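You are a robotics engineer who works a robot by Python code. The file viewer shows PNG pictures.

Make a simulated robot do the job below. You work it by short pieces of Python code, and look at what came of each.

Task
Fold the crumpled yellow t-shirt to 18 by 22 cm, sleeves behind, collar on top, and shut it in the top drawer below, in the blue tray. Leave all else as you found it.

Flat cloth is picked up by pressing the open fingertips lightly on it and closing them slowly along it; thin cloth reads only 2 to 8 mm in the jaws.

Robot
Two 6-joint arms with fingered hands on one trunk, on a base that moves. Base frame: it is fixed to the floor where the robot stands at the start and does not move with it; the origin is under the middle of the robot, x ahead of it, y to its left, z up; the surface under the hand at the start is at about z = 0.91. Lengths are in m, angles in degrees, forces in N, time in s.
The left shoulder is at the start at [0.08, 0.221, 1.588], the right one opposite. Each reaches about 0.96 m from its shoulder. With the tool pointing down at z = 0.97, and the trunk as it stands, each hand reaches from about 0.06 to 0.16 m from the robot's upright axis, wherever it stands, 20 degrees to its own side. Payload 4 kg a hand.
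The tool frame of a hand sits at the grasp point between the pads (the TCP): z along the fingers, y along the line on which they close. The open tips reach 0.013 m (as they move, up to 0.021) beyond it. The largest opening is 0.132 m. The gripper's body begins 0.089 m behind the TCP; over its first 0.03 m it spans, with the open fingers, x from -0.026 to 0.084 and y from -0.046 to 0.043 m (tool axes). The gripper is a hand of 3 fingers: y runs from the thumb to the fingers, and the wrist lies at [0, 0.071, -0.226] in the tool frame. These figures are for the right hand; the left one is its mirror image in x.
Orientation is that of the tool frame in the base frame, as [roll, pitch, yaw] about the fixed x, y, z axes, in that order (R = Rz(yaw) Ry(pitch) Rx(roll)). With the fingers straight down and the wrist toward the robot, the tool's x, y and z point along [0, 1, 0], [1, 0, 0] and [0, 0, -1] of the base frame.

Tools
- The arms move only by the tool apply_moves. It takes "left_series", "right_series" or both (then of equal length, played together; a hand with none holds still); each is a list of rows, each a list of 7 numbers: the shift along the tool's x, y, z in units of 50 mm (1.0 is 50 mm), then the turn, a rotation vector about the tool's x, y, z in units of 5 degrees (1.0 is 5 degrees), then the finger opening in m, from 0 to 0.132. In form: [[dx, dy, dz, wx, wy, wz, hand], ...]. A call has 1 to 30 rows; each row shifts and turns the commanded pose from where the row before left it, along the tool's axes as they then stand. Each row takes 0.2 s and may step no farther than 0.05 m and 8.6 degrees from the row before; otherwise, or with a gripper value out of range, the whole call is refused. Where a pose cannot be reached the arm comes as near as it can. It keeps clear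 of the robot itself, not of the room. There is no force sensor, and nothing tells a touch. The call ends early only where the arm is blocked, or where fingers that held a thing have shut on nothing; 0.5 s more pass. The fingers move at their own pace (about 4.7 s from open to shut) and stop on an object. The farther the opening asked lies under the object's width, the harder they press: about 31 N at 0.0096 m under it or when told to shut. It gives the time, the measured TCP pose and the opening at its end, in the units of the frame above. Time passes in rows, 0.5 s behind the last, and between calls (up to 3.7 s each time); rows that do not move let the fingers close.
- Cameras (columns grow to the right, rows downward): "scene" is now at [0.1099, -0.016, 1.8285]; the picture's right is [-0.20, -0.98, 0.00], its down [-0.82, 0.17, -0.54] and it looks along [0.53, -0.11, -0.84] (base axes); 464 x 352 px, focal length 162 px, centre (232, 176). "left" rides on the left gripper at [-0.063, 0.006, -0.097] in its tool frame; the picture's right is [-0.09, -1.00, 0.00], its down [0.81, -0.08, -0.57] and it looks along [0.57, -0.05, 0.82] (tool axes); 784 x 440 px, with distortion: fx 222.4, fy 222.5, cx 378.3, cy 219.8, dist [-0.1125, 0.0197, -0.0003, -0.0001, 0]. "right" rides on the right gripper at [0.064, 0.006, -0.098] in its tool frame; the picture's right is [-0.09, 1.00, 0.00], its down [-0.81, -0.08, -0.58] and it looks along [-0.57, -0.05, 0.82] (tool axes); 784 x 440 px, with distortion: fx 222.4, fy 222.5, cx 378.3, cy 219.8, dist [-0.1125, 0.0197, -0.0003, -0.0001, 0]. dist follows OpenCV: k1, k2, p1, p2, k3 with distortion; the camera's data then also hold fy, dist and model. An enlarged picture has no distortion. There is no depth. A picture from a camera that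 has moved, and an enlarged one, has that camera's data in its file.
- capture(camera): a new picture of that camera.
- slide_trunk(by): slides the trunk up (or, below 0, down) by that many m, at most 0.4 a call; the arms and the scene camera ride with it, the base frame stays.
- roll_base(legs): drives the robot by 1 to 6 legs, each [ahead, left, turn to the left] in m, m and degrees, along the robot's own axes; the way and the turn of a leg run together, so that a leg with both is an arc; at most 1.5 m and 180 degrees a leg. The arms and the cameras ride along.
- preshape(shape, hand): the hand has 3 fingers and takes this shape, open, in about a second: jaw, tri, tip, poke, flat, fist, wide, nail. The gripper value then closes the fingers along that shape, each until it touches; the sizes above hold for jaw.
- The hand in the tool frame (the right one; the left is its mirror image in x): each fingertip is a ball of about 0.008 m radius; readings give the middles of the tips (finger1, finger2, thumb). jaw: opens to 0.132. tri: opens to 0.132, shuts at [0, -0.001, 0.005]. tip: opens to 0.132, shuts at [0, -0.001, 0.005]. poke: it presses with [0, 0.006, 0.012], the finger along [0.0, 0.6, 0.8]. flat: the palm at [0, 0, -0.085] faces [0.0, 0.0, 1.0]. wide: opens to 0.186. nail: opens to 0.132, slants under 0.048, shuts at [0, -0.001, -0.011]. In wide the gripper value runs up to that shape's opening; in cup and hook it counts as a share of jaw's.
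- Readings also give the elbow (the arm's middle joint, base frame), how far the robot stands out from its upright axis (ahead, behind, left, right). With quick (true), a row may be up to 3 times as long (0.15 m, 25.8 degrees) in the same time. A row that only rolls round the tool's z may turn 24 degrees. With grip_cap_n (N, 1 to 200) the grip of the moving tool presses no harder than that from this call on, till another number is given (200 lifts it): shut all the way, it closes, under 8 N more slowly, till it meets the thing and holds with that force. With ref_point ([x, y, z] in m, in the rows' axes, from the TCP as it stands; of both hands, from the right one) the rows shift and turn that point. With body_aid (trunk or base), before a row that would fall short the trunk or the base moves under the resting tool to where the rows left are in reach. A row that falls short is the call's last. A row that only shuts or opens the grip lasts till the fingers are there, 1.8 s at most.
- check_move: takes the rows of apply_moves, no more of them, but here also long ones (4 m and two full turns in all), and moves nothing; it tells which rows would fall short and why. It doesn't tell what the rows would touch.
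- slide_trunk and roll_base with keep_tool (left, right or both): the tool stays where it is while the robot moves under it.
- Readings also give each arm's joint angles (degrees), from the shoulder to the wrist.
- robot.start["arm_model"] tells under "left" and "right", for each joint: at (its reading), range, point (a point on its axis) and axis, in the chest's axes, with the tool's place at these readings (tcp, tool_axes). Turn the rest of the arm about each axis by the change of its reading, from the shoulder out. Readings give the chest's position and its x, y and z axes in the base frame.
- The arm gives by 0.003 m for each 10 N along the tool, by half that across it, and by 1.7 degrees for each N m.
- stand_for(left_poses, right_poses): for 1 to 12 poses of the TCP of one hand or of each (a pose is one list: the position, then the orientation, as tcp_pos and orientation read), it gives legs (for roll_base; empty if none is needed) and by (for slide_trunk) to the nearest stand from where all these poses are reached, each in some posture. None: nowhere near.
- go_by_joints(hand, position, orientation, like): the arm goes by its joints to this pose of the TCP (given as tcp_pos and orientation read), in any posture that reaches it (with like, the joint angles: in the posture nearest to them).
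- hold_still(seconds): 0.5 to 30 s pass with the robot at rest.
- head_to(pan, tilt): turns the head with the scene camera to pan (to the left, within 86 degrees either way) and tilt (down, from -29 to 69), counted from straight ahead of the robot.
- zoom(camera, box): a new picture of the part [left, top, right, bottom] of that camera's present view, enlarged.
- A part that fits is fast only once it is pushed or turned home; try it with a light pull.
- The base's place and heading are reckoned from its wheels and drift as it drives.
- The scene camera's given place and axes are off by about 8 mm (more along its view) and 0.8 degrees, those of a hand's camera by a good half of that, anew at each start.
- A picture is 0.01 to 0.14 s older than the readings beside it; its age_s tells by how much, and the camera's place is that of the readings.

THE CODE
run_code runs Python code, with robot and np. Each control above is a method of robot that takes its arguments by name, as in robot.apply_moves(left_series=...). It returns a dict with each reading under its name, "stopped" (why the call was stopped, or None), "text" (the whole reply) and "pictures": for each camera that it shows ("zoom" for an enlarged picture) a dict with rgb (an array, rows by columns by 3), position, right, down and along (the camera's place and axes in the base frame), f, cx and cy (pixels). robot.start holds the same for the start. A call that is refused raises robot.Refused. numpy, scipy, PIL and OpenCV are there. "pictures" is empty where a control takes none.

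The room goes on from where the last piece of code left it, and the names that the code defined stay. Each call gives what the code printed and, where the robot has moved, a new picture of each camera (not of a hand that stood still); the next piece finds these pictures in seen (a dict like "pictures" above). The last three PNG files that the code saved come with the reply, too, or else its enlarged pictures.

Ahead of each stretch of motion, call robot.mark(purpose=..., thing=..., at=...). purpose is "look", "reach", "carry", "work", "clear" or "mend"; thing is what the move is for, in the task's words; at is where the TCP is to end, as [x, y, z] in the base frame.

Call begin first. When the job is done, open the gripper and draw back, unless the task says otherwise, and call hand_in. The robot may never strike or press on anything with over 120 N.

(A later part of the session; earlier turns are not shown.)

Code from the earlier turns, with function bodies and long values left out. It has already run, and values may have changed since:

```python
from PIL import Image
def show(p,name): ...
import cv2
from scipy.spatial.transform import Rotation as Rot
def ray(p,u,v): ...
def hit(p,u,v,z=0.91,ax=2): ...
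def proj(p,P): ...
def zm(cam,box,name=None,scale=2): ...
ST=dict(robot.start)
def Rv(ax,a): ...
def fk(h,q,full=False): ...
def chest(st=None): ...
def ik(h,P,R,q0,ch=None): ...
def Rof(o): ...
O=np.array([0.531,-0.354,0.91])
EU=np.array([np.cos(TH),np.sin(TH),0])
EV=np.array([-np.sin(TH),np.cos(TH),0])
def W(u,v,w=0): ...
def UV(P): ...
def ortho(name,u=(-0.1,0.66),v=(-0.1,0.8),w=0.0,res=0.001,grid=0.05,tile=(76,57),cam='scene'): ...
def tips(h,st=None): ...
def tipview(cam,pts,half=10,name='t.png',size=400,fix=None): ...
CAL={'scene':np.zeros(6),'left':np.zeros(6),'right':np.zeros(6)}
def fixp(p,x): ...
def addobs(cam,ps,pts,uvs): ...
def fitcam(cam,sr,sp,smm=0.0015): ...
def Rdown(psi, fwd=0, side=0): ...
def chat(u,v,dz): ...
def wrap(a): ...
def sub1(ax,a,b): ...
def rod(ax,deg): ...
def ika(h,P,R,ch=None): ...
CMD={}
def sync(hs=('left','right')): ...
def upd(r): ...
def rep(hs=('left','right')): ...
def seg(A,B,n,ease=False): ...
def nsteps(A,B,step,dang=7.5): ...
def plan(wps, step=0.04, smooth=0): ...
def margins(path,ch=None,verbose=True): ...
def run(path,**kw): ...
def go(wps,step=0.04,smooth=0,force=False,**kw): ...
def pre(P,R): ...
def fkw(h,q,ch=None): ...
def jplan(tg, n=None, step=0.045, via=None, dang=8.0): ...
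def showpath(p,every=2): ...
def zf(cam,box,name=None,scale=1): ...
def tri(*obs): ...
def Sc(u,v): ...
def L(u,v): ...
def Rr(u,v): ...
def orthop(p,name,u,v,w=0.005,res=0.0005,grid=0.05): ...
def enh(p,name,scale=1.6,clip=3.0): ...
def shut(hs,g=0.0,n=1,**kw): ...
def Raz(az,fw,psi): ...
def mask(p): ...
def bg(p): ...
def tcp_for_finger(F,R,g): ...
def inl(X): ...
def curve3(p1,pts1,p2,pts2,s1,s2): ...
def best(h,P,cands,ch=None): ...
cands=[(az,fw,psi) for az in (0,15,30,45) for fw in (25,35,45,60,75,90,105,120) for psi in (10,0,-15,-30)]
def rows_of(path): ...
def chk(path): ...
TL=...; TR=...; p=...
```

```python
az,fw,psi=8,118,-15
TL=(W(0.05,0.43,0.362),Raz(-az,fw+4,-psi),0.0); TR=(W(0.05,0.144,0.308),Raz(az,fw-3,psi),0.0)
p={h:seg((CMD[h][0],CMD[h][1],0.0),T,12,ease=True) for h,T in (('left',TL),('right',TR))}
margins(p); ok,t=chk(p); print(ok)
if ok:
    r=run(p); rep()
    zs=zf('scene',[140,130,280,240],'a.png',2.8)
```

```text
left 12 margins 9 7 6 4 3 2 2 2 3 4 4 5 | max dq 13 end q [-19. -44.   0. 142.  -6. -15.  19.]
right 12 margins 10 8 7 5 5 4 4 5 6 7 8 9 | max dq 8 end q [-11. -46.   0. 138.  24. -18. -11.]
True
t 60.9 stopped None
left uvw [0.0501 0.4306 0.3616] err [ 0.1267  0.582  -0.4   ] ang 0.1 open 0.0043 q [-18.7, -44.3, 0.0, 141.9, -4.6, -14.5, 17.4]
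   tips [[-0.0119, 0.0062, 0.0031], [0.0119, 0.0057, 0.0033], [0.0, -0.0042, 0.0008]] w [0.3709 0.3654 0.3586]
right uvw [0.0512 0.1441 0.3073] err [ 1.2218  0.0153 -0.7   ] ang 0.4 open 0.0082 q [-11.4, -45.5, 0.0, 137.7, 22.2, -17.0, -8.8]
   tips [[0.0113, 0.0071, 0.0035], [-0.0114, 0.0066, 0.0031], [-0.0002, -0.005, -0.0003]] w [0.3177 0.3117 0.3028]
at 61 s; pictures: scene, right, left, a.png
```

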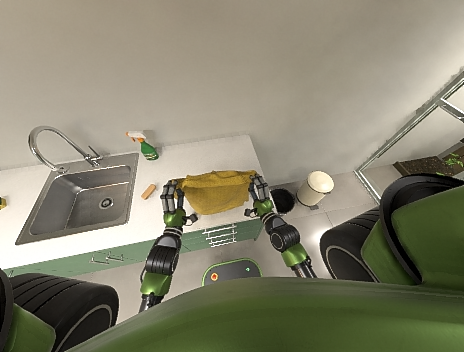

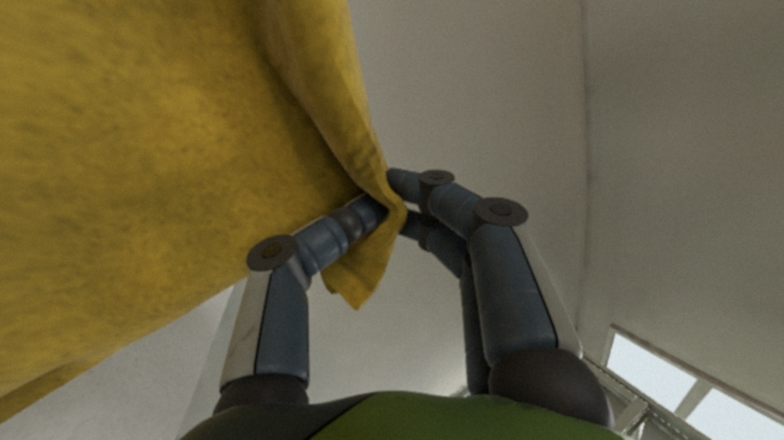

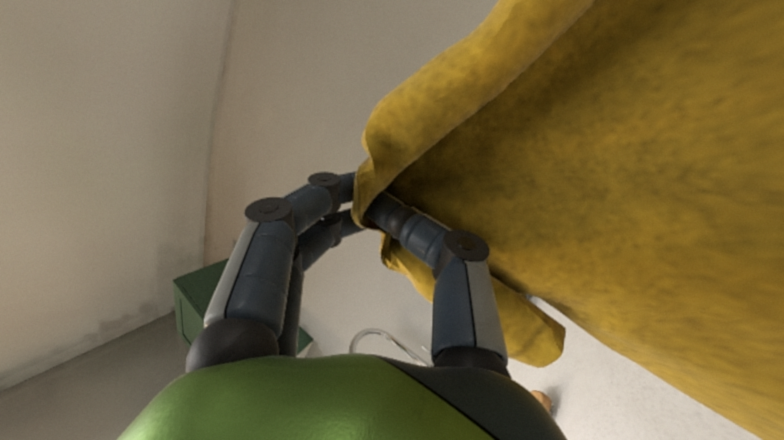

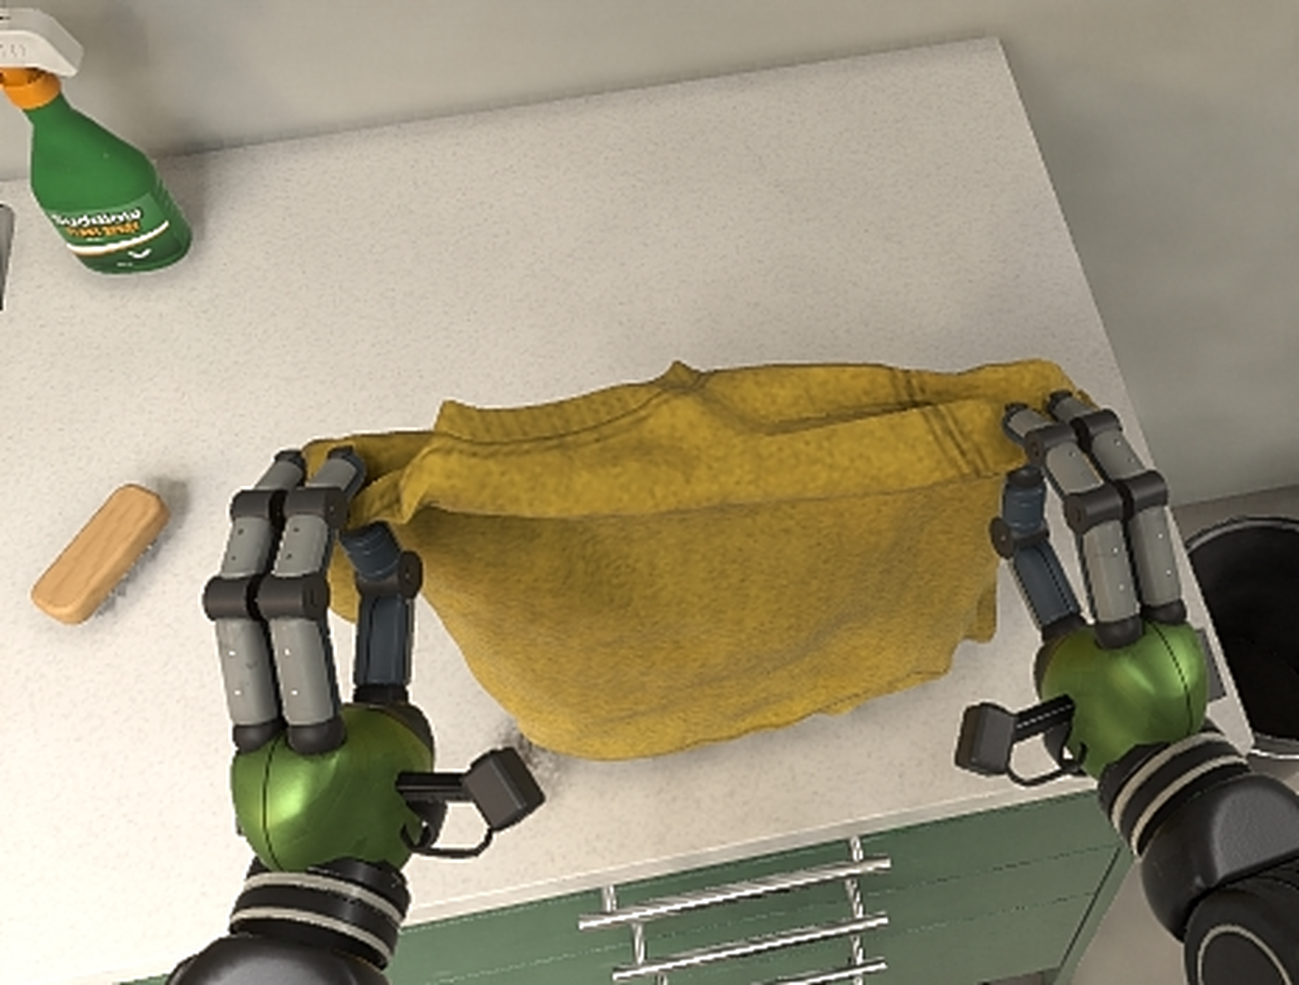

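```python
zs=zf('scene',[178,165,258,220]); enh(zs,'a.png',2.6,1.5); zs2=zf('scene',[228,185,256,212]); enh(zs2,'b.png',2,1.5)
for uv in [(950,675),(990,640),(830,714),(620,760),(540,745)]:
    pass
```

```text
at 62 s; pictures: a.png, b.png
```

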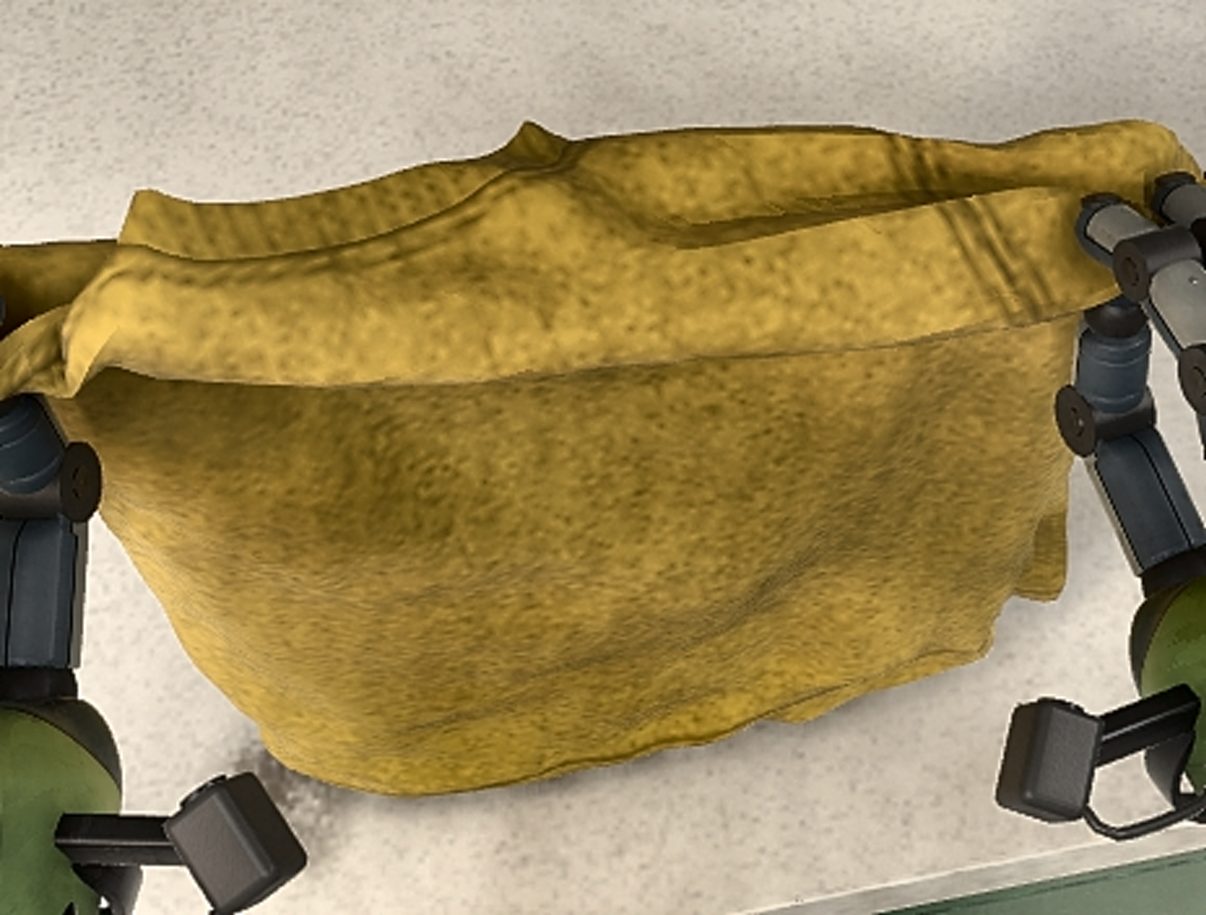

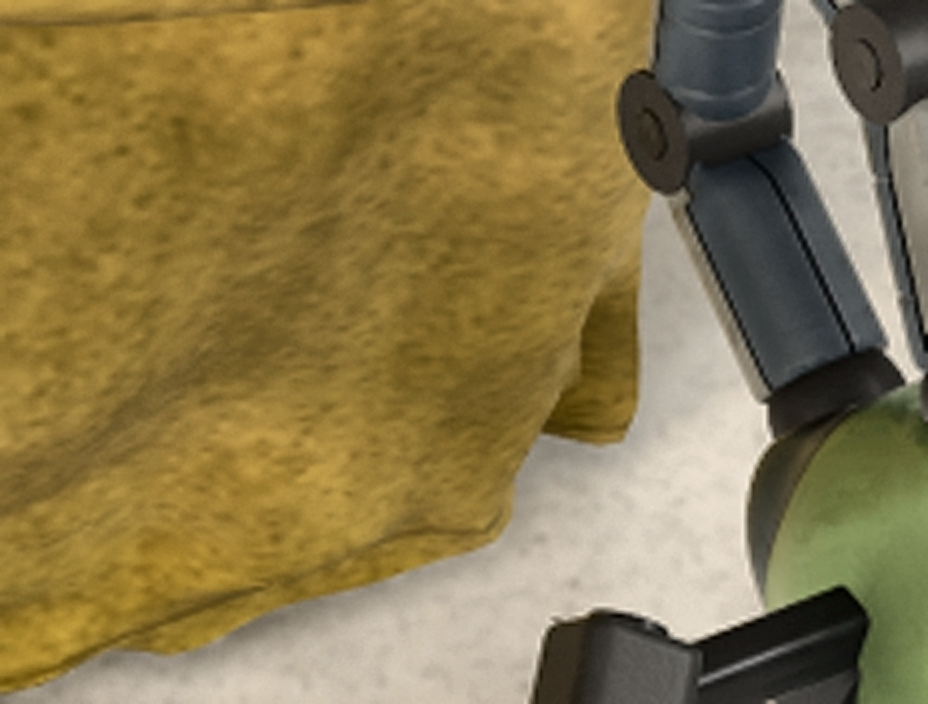

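```python
def LR(ul,wl,ur,wr,az,fw,psi,vl=0.43,vr=0.144,**k): return dict(left=(W(ul,vl,wl),Raz(-az,fw,-psi),0.0),right=(W(ur,vr,wr),Raz(az,fw,psi),0.0),**k)
wps=[dict(left=(W(0.062,0.43,0.328),Raz(-8,116,15),0),right=(W(0.062,0.144,0.274),Raz(8,110,-15),0)),LR(0.20,0.2,0.2,0.146,5,88,-10),LR(0.33,0.10,0.30,0.08,0,72,-8),LR(0.415,0.068,0.361,0.068,0,64,-8)]
p=plan(wps,step=0.024,smooth=2); margins(p); ok,t=chk(p); print(ok); print(np.round([np.linalg.norm(a[0]-b[0]) for a,b in zip(p['left'],p['right'])],3))
CAL_ok=True
def ortho2(name,u=(-0.03,0.55),v=(0.0,0.6),w=0.004,res=0.0006,grid=0.05,tile=(76,57),cl=0):
    us=np.arange(u[1],u[0],-res); vs=np.arange(v[1],v[0],-res); VV,UU=np.meshgrid(vs,us)
    PP=(O+UU[...,None]*EU+VV[...,None]*EV+np.array([0,0,w])).reshape(-1,3)
    full=fixp(robot.capture(camera='scene')['pictures']['scene'],CAL['scene'])
    px=proj(full,PP).reshape(*UU.shape,2).astype(np.float32)
    out=cv2.remap(full['rgb'],px[...,0],px[...,1],cv2.INTER_CUBIC)
    x0,x1,y0,y1=px[...,0].min(),px[...,0].max(),px[...,1].min(),px[...,1].max()
    for ty in np.arange(y0-2,y1,tile[1]-6):
        for tx in np.arange(x0-2,x1,tile[0]-6):
            m=(px[...,0]>=tx+1)&(px[...,0]<tx+tile[0]-1)&(px[...,1]>=ty+1)&(px[...,1]<ty+tile[1]-1)
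            if m.sum()<50: continue
            p=zf('scene',[tx,ty,tx+tile[0],ty+tile[1]]); q=proj(p,PP).reshape(*UU.shape,2).astype(np.float32); hh,ww=p['rgb'].shape[:2]
            m&=(q[...,0]>=1)&(q[...,0]<ww-2)&(q[...,1]>=1)&(q[...,1]<hh-2)
            out[m]=cv2.remap(p['rgb'],q[...,0],q[...,1],cv2.INTER_CUBIC)[m]
    raw=out.copy()
    if cl:
        lab=cv2.cvtColor(out,cv2.COLOR_RGB2LAB); lab[...,0]=cv2.createCLAHE(cl,(4,4)).apply(lab[...,0]); out=cv2.cvtColor(lab,cv2.COLOR_LAB2RGB)
    ov=out.copy()
    for g in np.arange(np.ceil(u[0]/grid-1e-6)*grid,u[1],grid):
        r=int(round((u[1]-g)/res)); cv2.line(ov,(0,r),(out.shape[1],r),(0,0,255),1)
    for g in np.arange(np.ceil(v[0]/grid-1e-6)*grid,v[1],grid):
        c=int(round((v[1]-g)/res)); cv2.line(ov,(c,0),(c,out.shape[0]),(0,0,255),1)
    out=cv2.addWeighted(out,0.85,ov,0.15,0)
    for g in np.arange(np.ceil(u[0]/grid-1e-6)*grid,u[1],grid): cv2.putText(out,'%.2f'%g,(2,int(round((u[1]-g)/res))-2),0,0.45,(200,0,0),1)
    for g in np.arange(np.ceil(v[0]/grid-1e-6)*grid,v[1],grid): cv2.putText(out,'%.2f'%g,(int(round((v[1]-g)/res))+2,12),0,0.45,(200,0,0),1)
    Image.fromarray(out).save(name); return dict(rgb=raw,u=u,v=v,res=res,w=w)
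if ok:
    robot.mark(purpose='work',thing='yellow t-shirt (lay it flat, face down)',at=[float(x) for x in W(0.415,0.43,0.04)])
    r=run(p); rep(); om=ortho2('o.png')
```

```text
left 21 margins 6 8 9 10 12 14 16 18 21 24 27 31 35 40 44 49 48 48 48 48 48 | max dq 7 end q [ -8.  24.   0.  67.   2. -67.  13.]
right 21 margins 11 12 14 16 18 20 23 26 29 31 34 37 39 42 45 48 51 49 47 45 44 | max dq 4 end q [ -7.  14.   0.  81.   2. -71.  12.]
True
[0.291 0.291 0.291 0.291 0.291 0.291 0.291 0.291 0.291 0.291 0.29  0.29  0.289 0.289 0.288 0.288 0.288 0.289 0.289 0.29  0.291]
t 66.5 stopped None
left uvw [0.415  0.4304 0.0673] err [ 0.0262  0.4349 -0.7   ] ang 0.3 open 0.0045 q [-8.1, 22.5, 0.0, 69.7, 1.8, -67.6, 12.8]
   tips [[-0.0119, 0.0062, 0.0031], [0.0119, 0.0057, 0.0033], [0.0005, -0.0033, -0.0004]] w [0.0729 0.0695 0.0645]
right uvw [0.3623 0.1435 0.0676] err [ 1.2255 -0.6764 -0.4   ] ang 0.2 open 0.0082 q [-7.5, 13.4, 0.0, 82.7, 2.2, -71.1, 12.1]
   tips [[0.0113, 0.0071, 0.0035], [-0.0114, 0.0066, 0.0031], [-0.0002, -0.005, -0.0003]] w [0.0738 0.0707 0.0632]
at 67 s; pictures: scene, right, left, o.png
```

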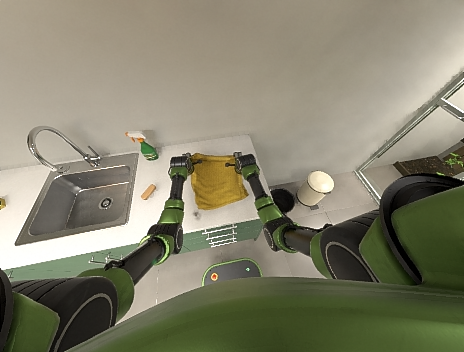

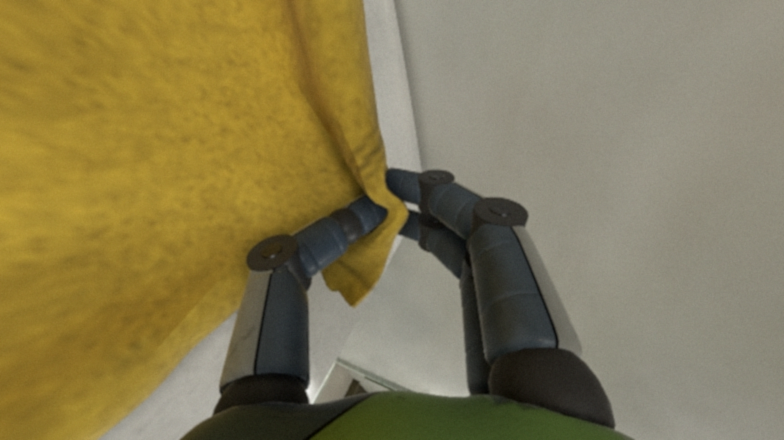

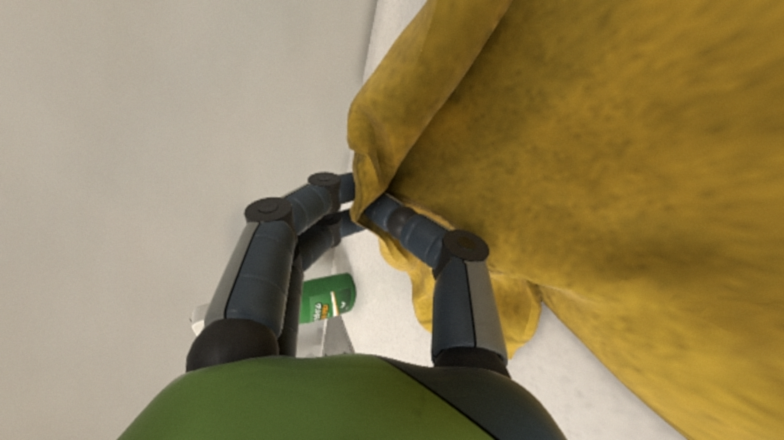

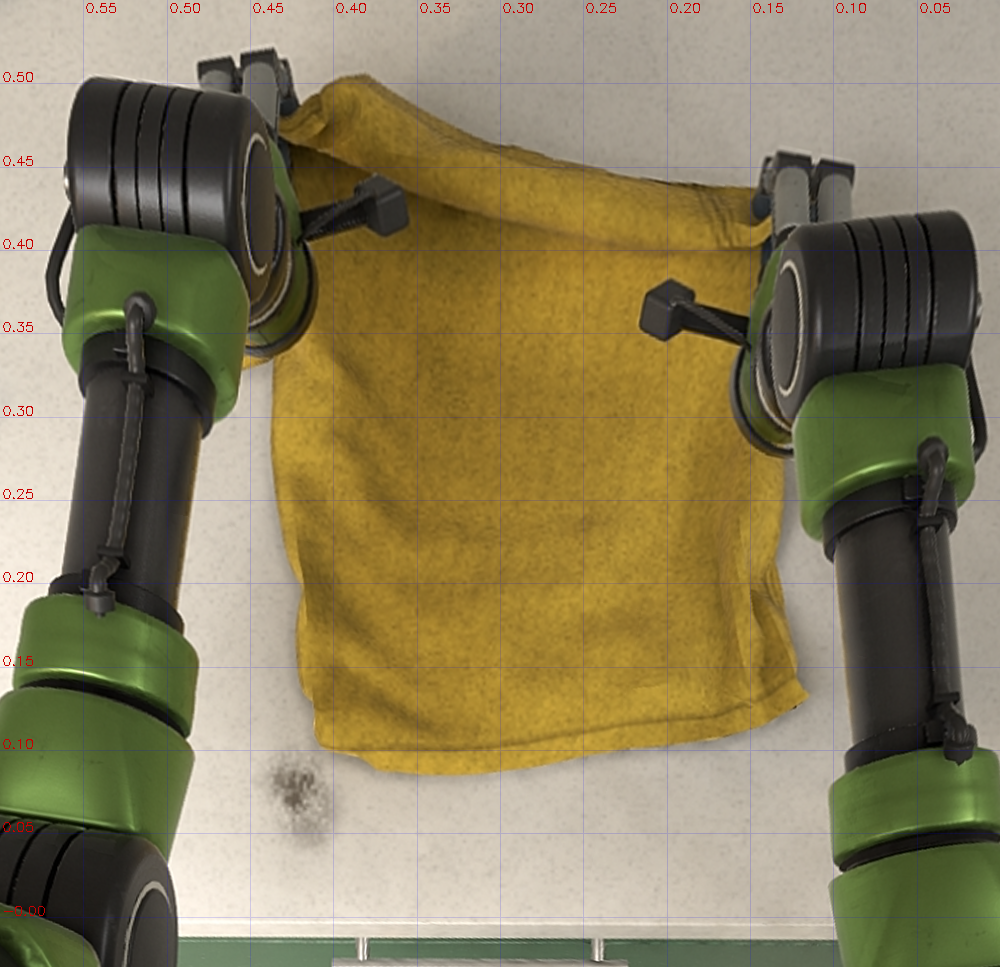

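```python
wps=[LR(0.422,0.052,0.365,0.048,0,52,-8),LR(0.412,0.036,0.335,0.034,0,36,-10,vl=0.428,vr=0.147),LR(0.408,0.031,0.325,0.029,0,30,-10,vl=0.428,vr=0.149)]
p=plan(wps,step=0.012,smooth=1); ok=margins(p); print(np.round([np.linalg.norm(a[0]-b[0]) for a,b in zip(p['left'],p['right'])],3))
if ok:
    r=run(p); rep(); om=ortho2('o.png')
```

```text
left 6 margins 43 38 34 31 29 24 | max dq 15 end q [ -7.  51.   0.  26.   8. -85.  14.]
right 6 margins 38 32 27 22 17 13 | max dq 6 end q [  -7.   28.    0.   65.    8. -102.   16.]
[0.291 0.291 0.291 0.291 0.291 0.291]
t 68.7 stopped None
left uvw [0.4102 0.4278 0.0288] err [ 2.1969 -0.4078 -2.2   ] ang 0.3 open 0.0043 q [-6.6, 49.2, 0.0, 28.5, 7.6, -86.5, 13.9]
   tips [[-0.0119, 0.0062, 0.0031], [0.0119, 0.0057, 0.0033], [-0.0001, -0.004, 0.0005]] w [0.0302 0.0277 0.0264]
right uvw [0.3265 0.1482 0.0285] err [ 1.4056 -0.912  -0.5   ] ang 0.0 open 0.0082 q [-6.6, 27.5, 0.0, 66.9, 7.6, -102.9, 15.9]
   tips [[0.0113, 0.0071, 0.0035], [-0.0114, 0.0066, 0.0031], [-0.0002, -0.005, -0.0003]] w [0.0299 0.0281 0.0263]
at 69 s; pictures: scene, right, left, o.png
```

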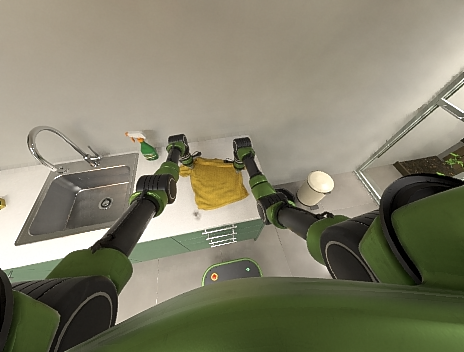

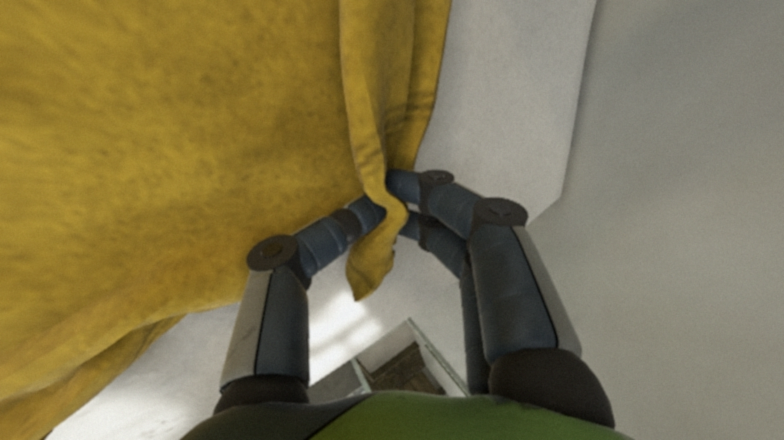

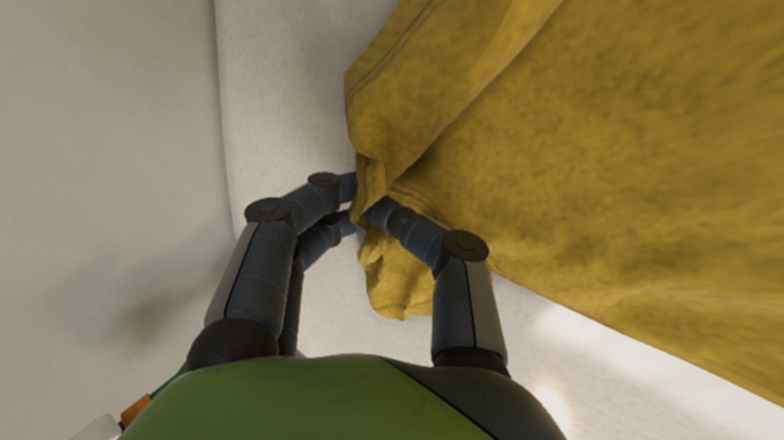

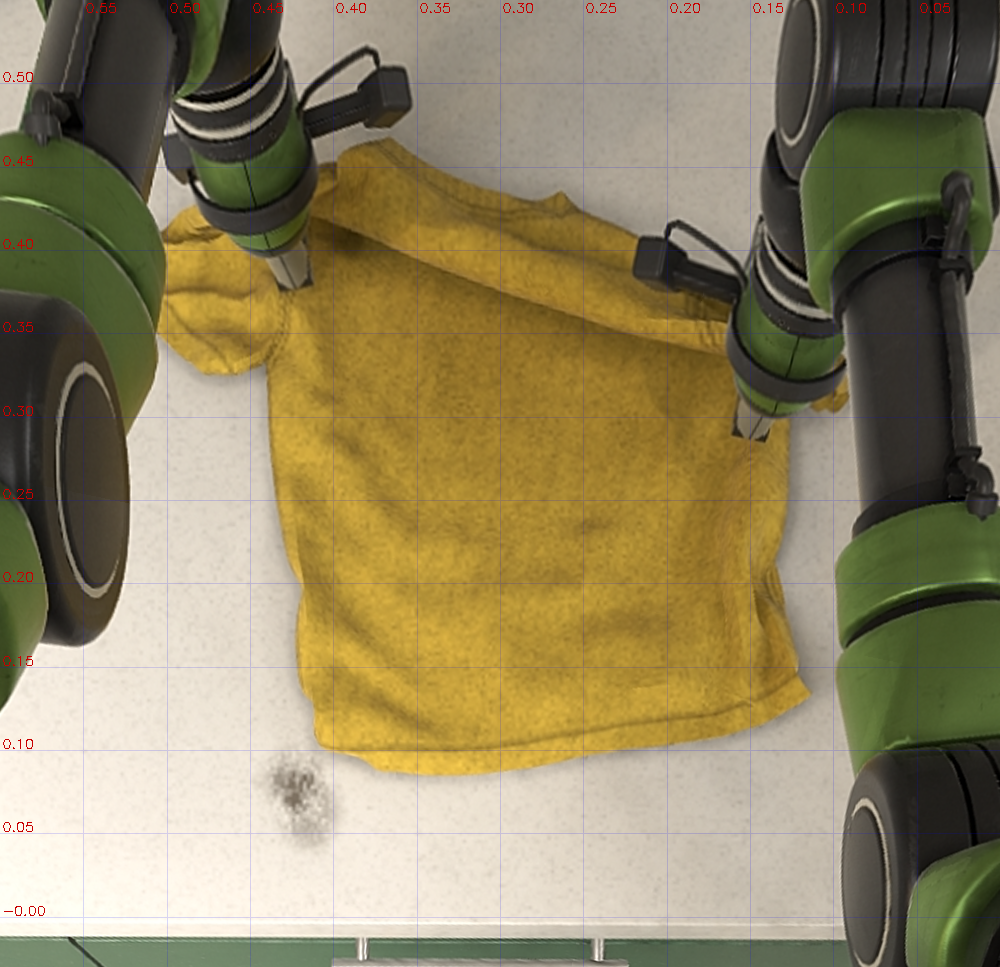

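```python
robot.mark(purpose='clear',thing='yellow t-shirt',at=[float(x) for x in W(0.15,0.06,0.12)])
pl_,pr_=CMD['left'][0],CMD['right'][0]
wps=[dict(left=(pl_+[0,0,0.002],None,0.035),right=(pr_+[0,0,0.002],None,0.035),n=5),dict(left=(pl_+[0,0,0.06]-0.02*EU+0.01*EV,Raz(0,36,15),0.05),right=(pr_+[0,0,0.06]-0.01*EU-0.01*EV,Raz(0,34,-18),0.05),step=0.02)]
p=plan(wps); ok=margins(p)
if ok:
    r=run(p); rep()
    p=jplan(dict(left=(W(0.15,0.5,0.12),Rdown(100,5),0.06),right=(W(0.15,0.06,0.12),Rdown(-100,5),0.06))); ok=margins(p); showpath(p)
    if ok:
        robot.mark(purpose='reach',thing='hem corners of the yellow t-shirt',at=[float(x) for x in W(0.15,0.06,0.12)])
        r=run(p); rep(); om=ortho2('o.png')
```

```text
left 9 margins 26 26 26 26 26 23 19 17 15 | max dq 13 end q [  -6.   35.    0.   63.   10. -100.   19.]
right 9 margins 12 12 12 12 12 10 9 7 6 | max dq 4 end q [  -5.   23.    0.   82.   12. -109.   23.]
t 72.9 stopped None
left uvw [0.3882 0.4388 0.0902] err [ 0.242   0.7565 -0.8   ] ang 0.5 open 0.0498 q [-5.5, 34.5, 0.0, 64.4, 10.1, -101.2, 19.2]
   tips [[-0.0122, 0.0331, 0.0043], [0.0121, 0.0328, 0.0051], [-0.0004, -0.0334, 0.0035]] w [0.1071 0.1026 0.0687]
right uvw [0.3158 0.1385 0.0887] err [ 0.6961 -0.6121 -0.3   ] ang 0.3 open 0.0496 q [-5.0, 23.0, 0.0, 83.1, 12.2, -109.2, 23.1]
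   tips [[0.0118, 0.0333, 0.0049], [-0.0115, 0.0324, 0.0054], [0.0005, -0.0335, 0.0038]] w [0.1044 0.0995 0.0678]
left 12 margins 14 14 14 13 13 12 12 11 11 10 10 9 | max dq 8 end q [   8.    6.    0.  112.   43. -106.  107.]
right 12 margins 6 6 6 6 7 7 7 7 7 7 7 7 | max dq 7 end q [  12.    7.    0.  110.   44. -108.  104.]
left (0.38 0.45 0.09) (0.35 0.47 0.09) (0.32 0.49 0.09) (0.28 0.50 0.09) (0.23 0.51 0.10) (0.18 0.50 0.11)
right (0.31 0.13 0.09) (0.29 0.10 0.09) (0.27 0.08 0.10) (0.24 0.07 0.10) (0.20 0.06 0.11) (0.17 0.06 0.11)
t 75.8 stopped None
left uvw [0.1494 0.5007 0.1207] err [-0.5425  0.7183  0.7   ] ang 0.2 open 0.0592 q [8.1, 5.9, 0.0, 112.1, 42.7, -106.2, 107.1]
   tips [[-0.0124, 0.0368, 0.0043], [0.0115, 0.0379, 0.004], [0.0005, -0.0386, 0.004]] w [0.1169 0.1152 0.1172]
right uvw [0.1506 0.0595 0.1199] err [ 0.55  -0.592 -0.1  ] ang 0.1 open 0.0594 q [11.9, 6.8, 0.0, 110.9, 43.7, -108.1, 103.9]
   tips [[0.0117, 0.0374, 0.0043], [-0.0129, 0.0383, 0.0049], [-0.0003, -0.0392, 0.0032]] w [0.1161 0.1133 0.1173]
at 76 s; pictures: scene, right, left, o.png
```

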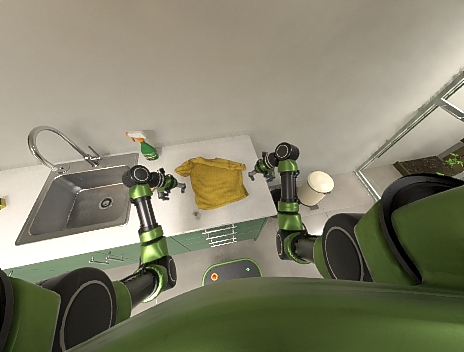

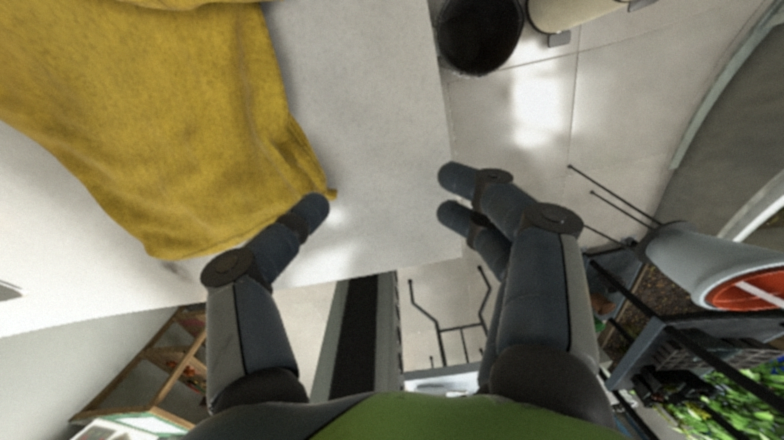

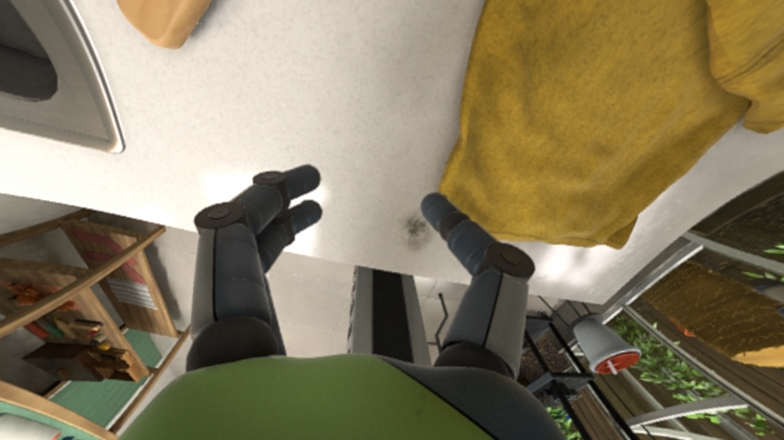

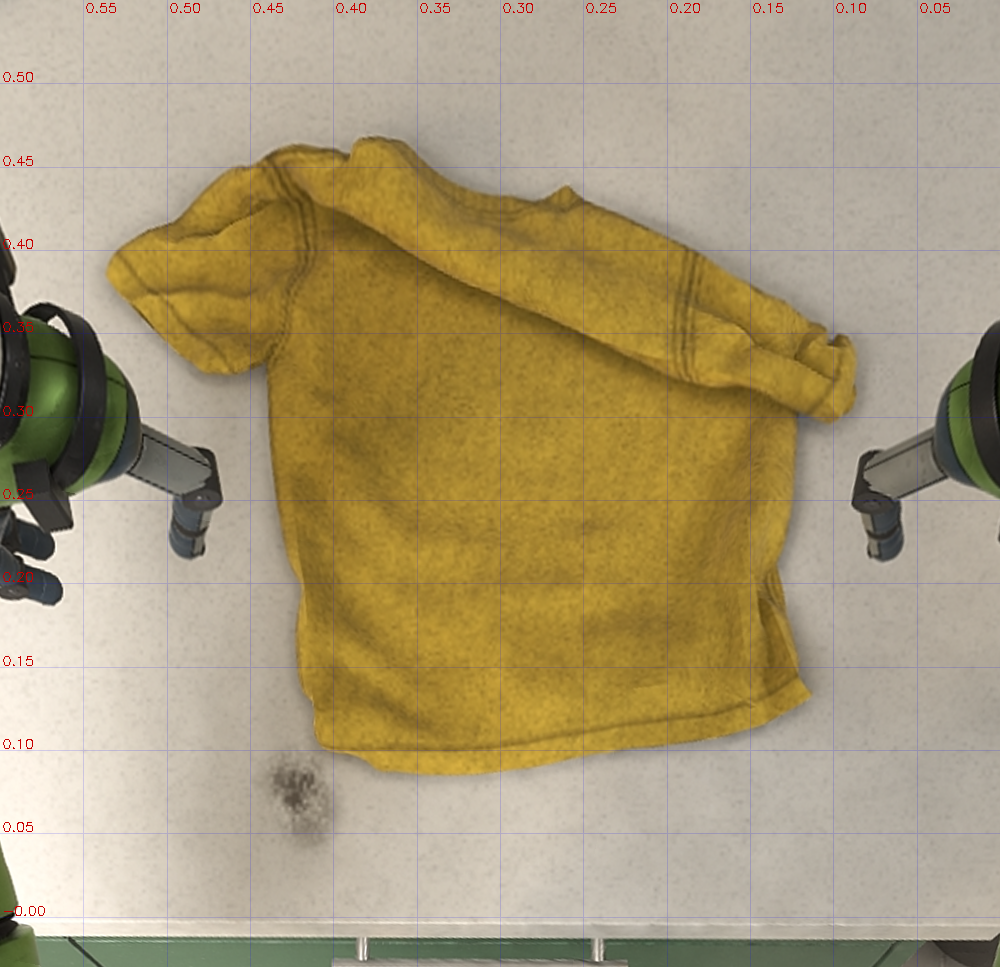

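```python
zs=zf('scene',[212,150,254,180]); enh(zs,'a.png',2.4,1.5); zs2=zf('scene',[170,148,216,182]); enh(zs2,'b.png',2.4,1.5)
zl=zf('left',[400,60,660,270]); zr=zf('right',[130,0,380,270]); 
a=cv2.resize(zl['rgb'],None,fx=1.2,fy=1.2); b=cv2.resize(zr['rgb'],None,fx=1.2,fy=1.2); Image.fromarray(np.vstack([a,b])).save('c.png')
```

```text
at 76 s; pictures: a.png, b.png, c.png
```

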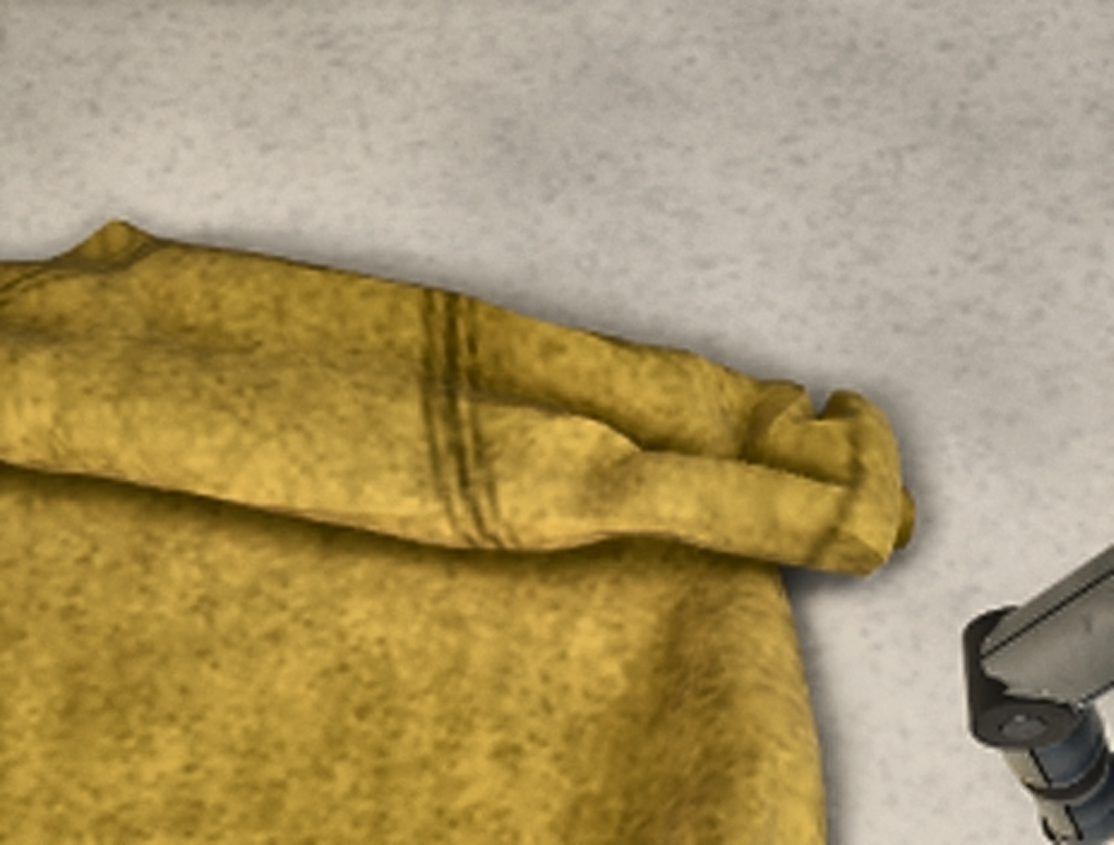

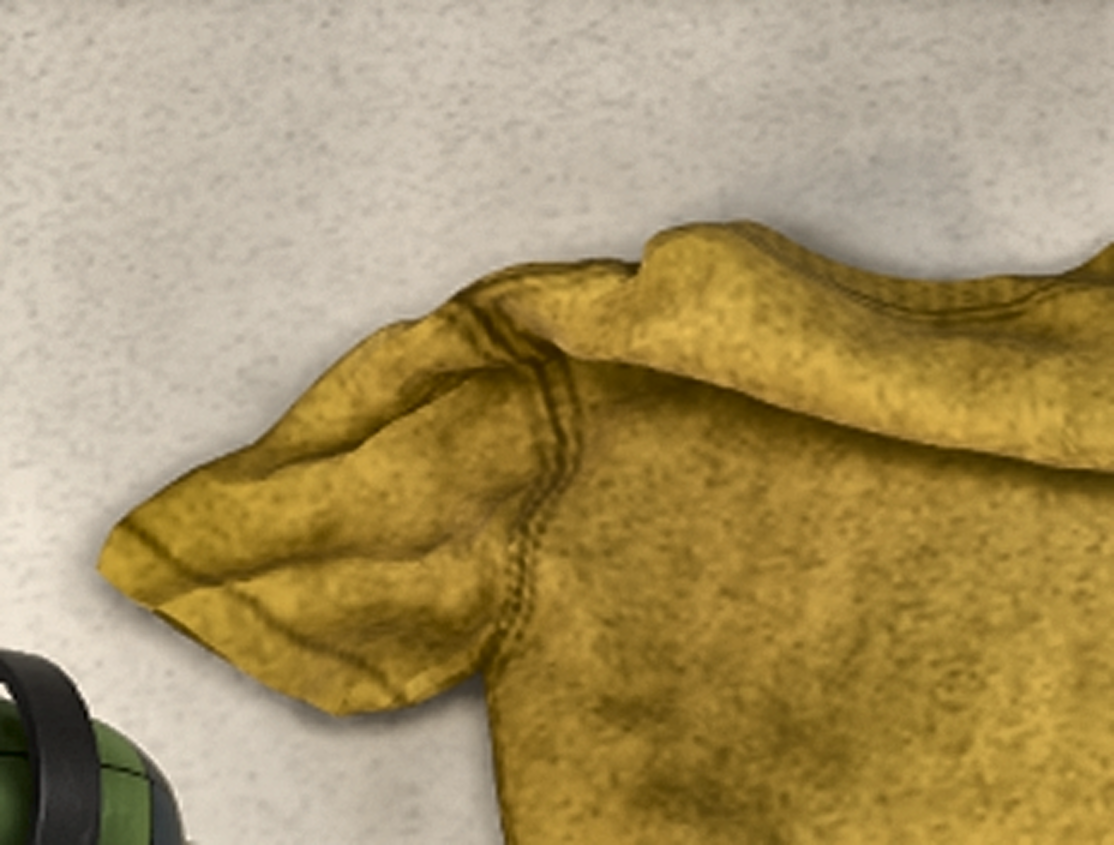

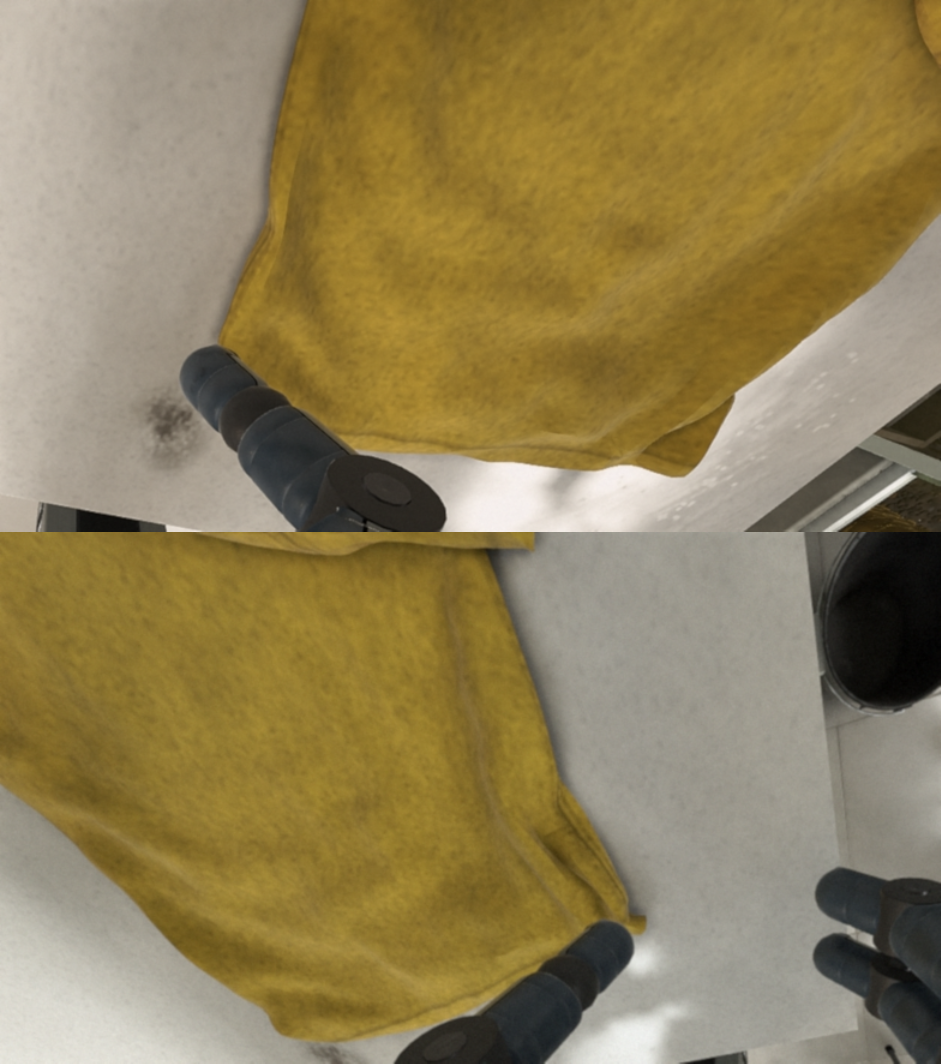

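```python
c,C=chest()
for dz in (0,-0.04,-0.08):
    ch=(c+[0,0,dz],C); print('dz',dz)
    for h,P in (('right',(0.39,0.2)),('right',(0.48,0.17)),('right',(0.38,0.05)),('right',(0.38,0.36)),('right',(0.05,0.12)),('left',(0.05,0.13)),('left',(0.05,0.27)),('right',(0.42,0.22)),('right',(0.04,0.22))):
        s=1 if h=='left' else -1
        print(h,P,[(psi,fw,int(ika(h,W(*P,0.017),Rdown(s*psi,fw),ch)[0][1])) for psi,fw in ((90,0),(90,20),(110,0),(135,0),(135,20),(150,0),(150,30))])
```

```text
dz 0
right (0.39, 0.2) [(90, 0, -36), (90, 20, 41), (110, 0, -15), (135, 0, 26), (135, 20, 53), (150, 0, 23), (150, 30, 39)]
right (0.48, 0.17) [(90, 0, -115), (90, 20, -52), (110, 0, -93), (135, 0, -71), (135, 20, -20), (150, 0, -62), (150, 30, -2)]
right (0.38, 0.05) [(90, 0, -31), (90, 20, 39), (110, 0, -9), (135, 0, 34), (135, 20, 58), (150, 0, 38), (150, 30, 64)]
right (0.38, 0.36) [(90, 0, -55), (90, 20, 22), (110, 0, -36), (135, 0, -19), (135, 20, 31), (150, 0, -15), (150, 30, 5)]
right (0.05, 0.12) [(90, 0, 13), (90, 20, 29), (110, 0, 26), (135, 0, 30), (135, 20, 27), (150, 0, 22), (150, 30, 29)]
left (0.05, 0.13) [(90, 0, 40), (90, 20, 40), (110, 0, 18), (135, 0, -1), (135, 20, 10), (150, 0, 17), (150, 30, 41)]
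left (0.05, 0.27) [(90, 0, 33), (90, 20, 36), (110, 0, 33), (135, 0, 2), (135, 20, -6), (150, 0, 1), (150, 30, 34)]
right (0.42, 0.22) [(90, 0, -64), (90, 20, -3), (110, 0, -43), (135, 0, -22), (135, 20, 41), (150, 0, -14), (150, 30, 42)]
right (0.04, 0.22) [(90, 0, 24), (90, 20, 29), (110, 0, 34), (135, 0, 19), (135, 20, 21), (150, 0, 0), (150, 30, 16)]
dz -0.04
right (0.39, 0.2) [(90, 0, -18), (90, 20, 43), (110, 0, 23), (135, 0, 39), (135, 20, 47), (150, 0, 19), (150, 30, 31)]
right (0.48, 0.17) [(90, 0, -99), (90, 20, -34), (110, 0, -77), (135, 0, -54), (135, 20, 15), (150, 0, -45), (150, 30, 37)]
right (0.38, 0.05) [(90, 0, -13), (90, 20, 33), (110, 0, 29), (135, 0, 46), (135, 20, 60), (150, 0, 34), (150, 30, 57)]
right (0.38, 0.36) [(90, 0, -38), (90, 20, 39), (110, 0, -19), (135, 0, -2), (135, 20, 26), (150, 0, 3), (150, 30, -5)]
right (0.05, 0.12) [(90, 0, 8), (90, 20, 23), (110, 0, 20), (135, 0, 24), (135, 20, 20), (150, 0, 20), (150, 30, 22)]
left (0.05, 0.13) [(90, 0, 37), (90, 20, 39), (110, 0, 16), (135, 0, -2), (135, 20, 6), (150, 0, 15), (150, 30, 36)]
left (0.05, 0.27) [(90, 0, 27), (90, 20, 30), (110, 0, 30), (135, 0, 1), (135, 20, -4), (150, 0, 0), (150, 30, 26)]
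right (0.42, 0.22) [(90, 0, -47), (90, 20, 35), (110, 0, -26), (135, 0, -4), (135, 20, 48), (150, 0, 22), (150, 30, 31)]
right (0.04, 0.22) [(90, 0, 19), (90, 20, 23), (110, 0, 28), (135, 0, 17), (135, 20, 19), (150, 0, 0), (150, 30, 8)]
dz -0.08
right (0.39, 0.2) [(90, 0, -3), (90, 20, 38), (110, 0, 37), (135, 0, 35), (135, 20, 42), (150, 0, 17), (150, 30, 26)]
right (0.48, 0.17) [(90, 0, -85), (90, 20, -18), (110, 0, -63), (135, 0, -39), (135, 20, 36), (150, 0, -30), (150, 30, 44)]
right (0.38, 0.05) [(90, 0, 21), (90, 20, 28), (110, 0, 32), (135, 0, 43), (135, 20, 55), (150, 0, 31), (150, 30, 50)]
right (0.38, 0.36) [(90, 0, -23), (90, 20, 48), (110, 0, -3), (135, 0, 23), (135, 20, 23), (150, 0, 1), (150, 30, -6)]
right (0.05, 0.12) [(90, 0, 3), (90, 20, 17), (110, 0, 15), (135, 0, 19), (135, 20, 14), (150, 0, 17), (150, 30, 15)]
left (0.05, 0.13) [(90, 0, 32), (90, 20, 37), (110, 0, 14), (135, 0, -2), (135, 20, 3), (150, 0, 13), (150, 30, 30)]
left (0.05, 0.27) [(90, 0, 22), (90, 20, 24), (110, 0, 27), (135, 0, 1), (135, 20, -3), (150, 0, 0), (150, 30, 20)]
right (0.42, 0.22) [(90, 0, -32), (90, 20, 43), (110, 0, -10), (135, 0, 31), (135, 20, 43), (150, 0, 18), (150, 30, 25)]
right (0.04, 0.22) [(90, 0, 13), (90, 20, 17), (110, 0, 23), (135, 0, 15), (135, 20, 15), (150, 0, -1), (150, 30, 2)]
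at 76 s; pictures: none, as the robot has not moved
```

```python
robot.mark(purpose='reach',thing='right shoulder of the yellow t-shirt',at=[float(x) for x in W(0.41,0.22,0.03)])
r=upd(robot.slide_trunk(by=-0.07)); sync(); rep()
Rp=Raz(35,24,-180); g=0.05
F0=W(0.386,0.207,0.0135); F1=W(0.478,0.18,0.012)
T0=tcp_for_finger(F0,Rp,g); T1=tcp_for_finger(F1,Rp,g)
print(UV(T0),UV(T1),ika('right',T0,Rp)[0],ika('right',T1,Rp)[0])
p=plan([dict(right=(W(0.27,0.11,0.09),Rdown(-122,12,6),g)),dict(right=(T0+[0,0,0.045],Rp,g)),dict(right=(T0+[0,0,0.01],Rp,g),step=0.018),dict(right=(T0,Rp,g),step=0.005)],smooth=1); ok=margins(p)
if ok:
    r=run(p); rep(['right']); zs=zf('scene',[200,135,262,182],'a.png',2)
```

```text
t 77.1 stopped None
left uvw [0.1501 0.5013 0.0511] err [0. 0. 0.] ang 0.0 open 0.0592 q [8.1, 6.0, 0.0, 112.1, 42.7, -106.4, 107.1]
   tips [[-0.0124, 0.0368, 0.0043], [0.0115, 0.0379, 0.004], [0.0005, -0.0386, 0.004]] w [0.0474 0.0457 0.0475]
right uvw [0.151  0.0596 0.0507] err [0. 0. 0.] ang 0.0 open 0.0594 q [11.9, 6.8, 0.0, 111.1, 43.8, -108.2, 104.0]
   tips [[0.0117, 0.0374, 0.0043], [-0.0129, 0.0383, 0.0049], [-0.0003, -0.0392, 0.0032]] w [0.0469 0.0441 0.0481]
[0.409  0.2231 0.0315] [0.501  0.1961 0.03  ] (array([ -6.1658,  29.6711,   0.    ,  66.3382,  40.0486, -42.6558, 134.6279]), np.float64(37.37210045042207)) (array([ -2.9627,  58.7694,   0.    ,  12.102 ,  70.9365, -30.4632,  96.4165]), np.float64(-3.506936102119716))
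right 13 margins 13 18 24 31 37 42 39 35 32 33 35 37 37 | max dq 7 end q [ -6.  30.   0.  66.  40. -43. 135.]
t 80.2 stopped None
right uvw [0.4081 0.2238 0.0305] err [-0.8113  0.7523 -0.99  ] ang 0.3 open 0.0504 q [-6.3, 28.8, 0.0, 68.1, 39.6, -43.2, 135.1]
   tips [[0.0123, 0.0335, 0.0056], [-0.0118, 0.0319, 0.0045], [0.0007, -0.0336, 0.0041]] w [0.0118 0.0134 0.0404]
at 80 s; pictures: scene, right, left, a.png
```

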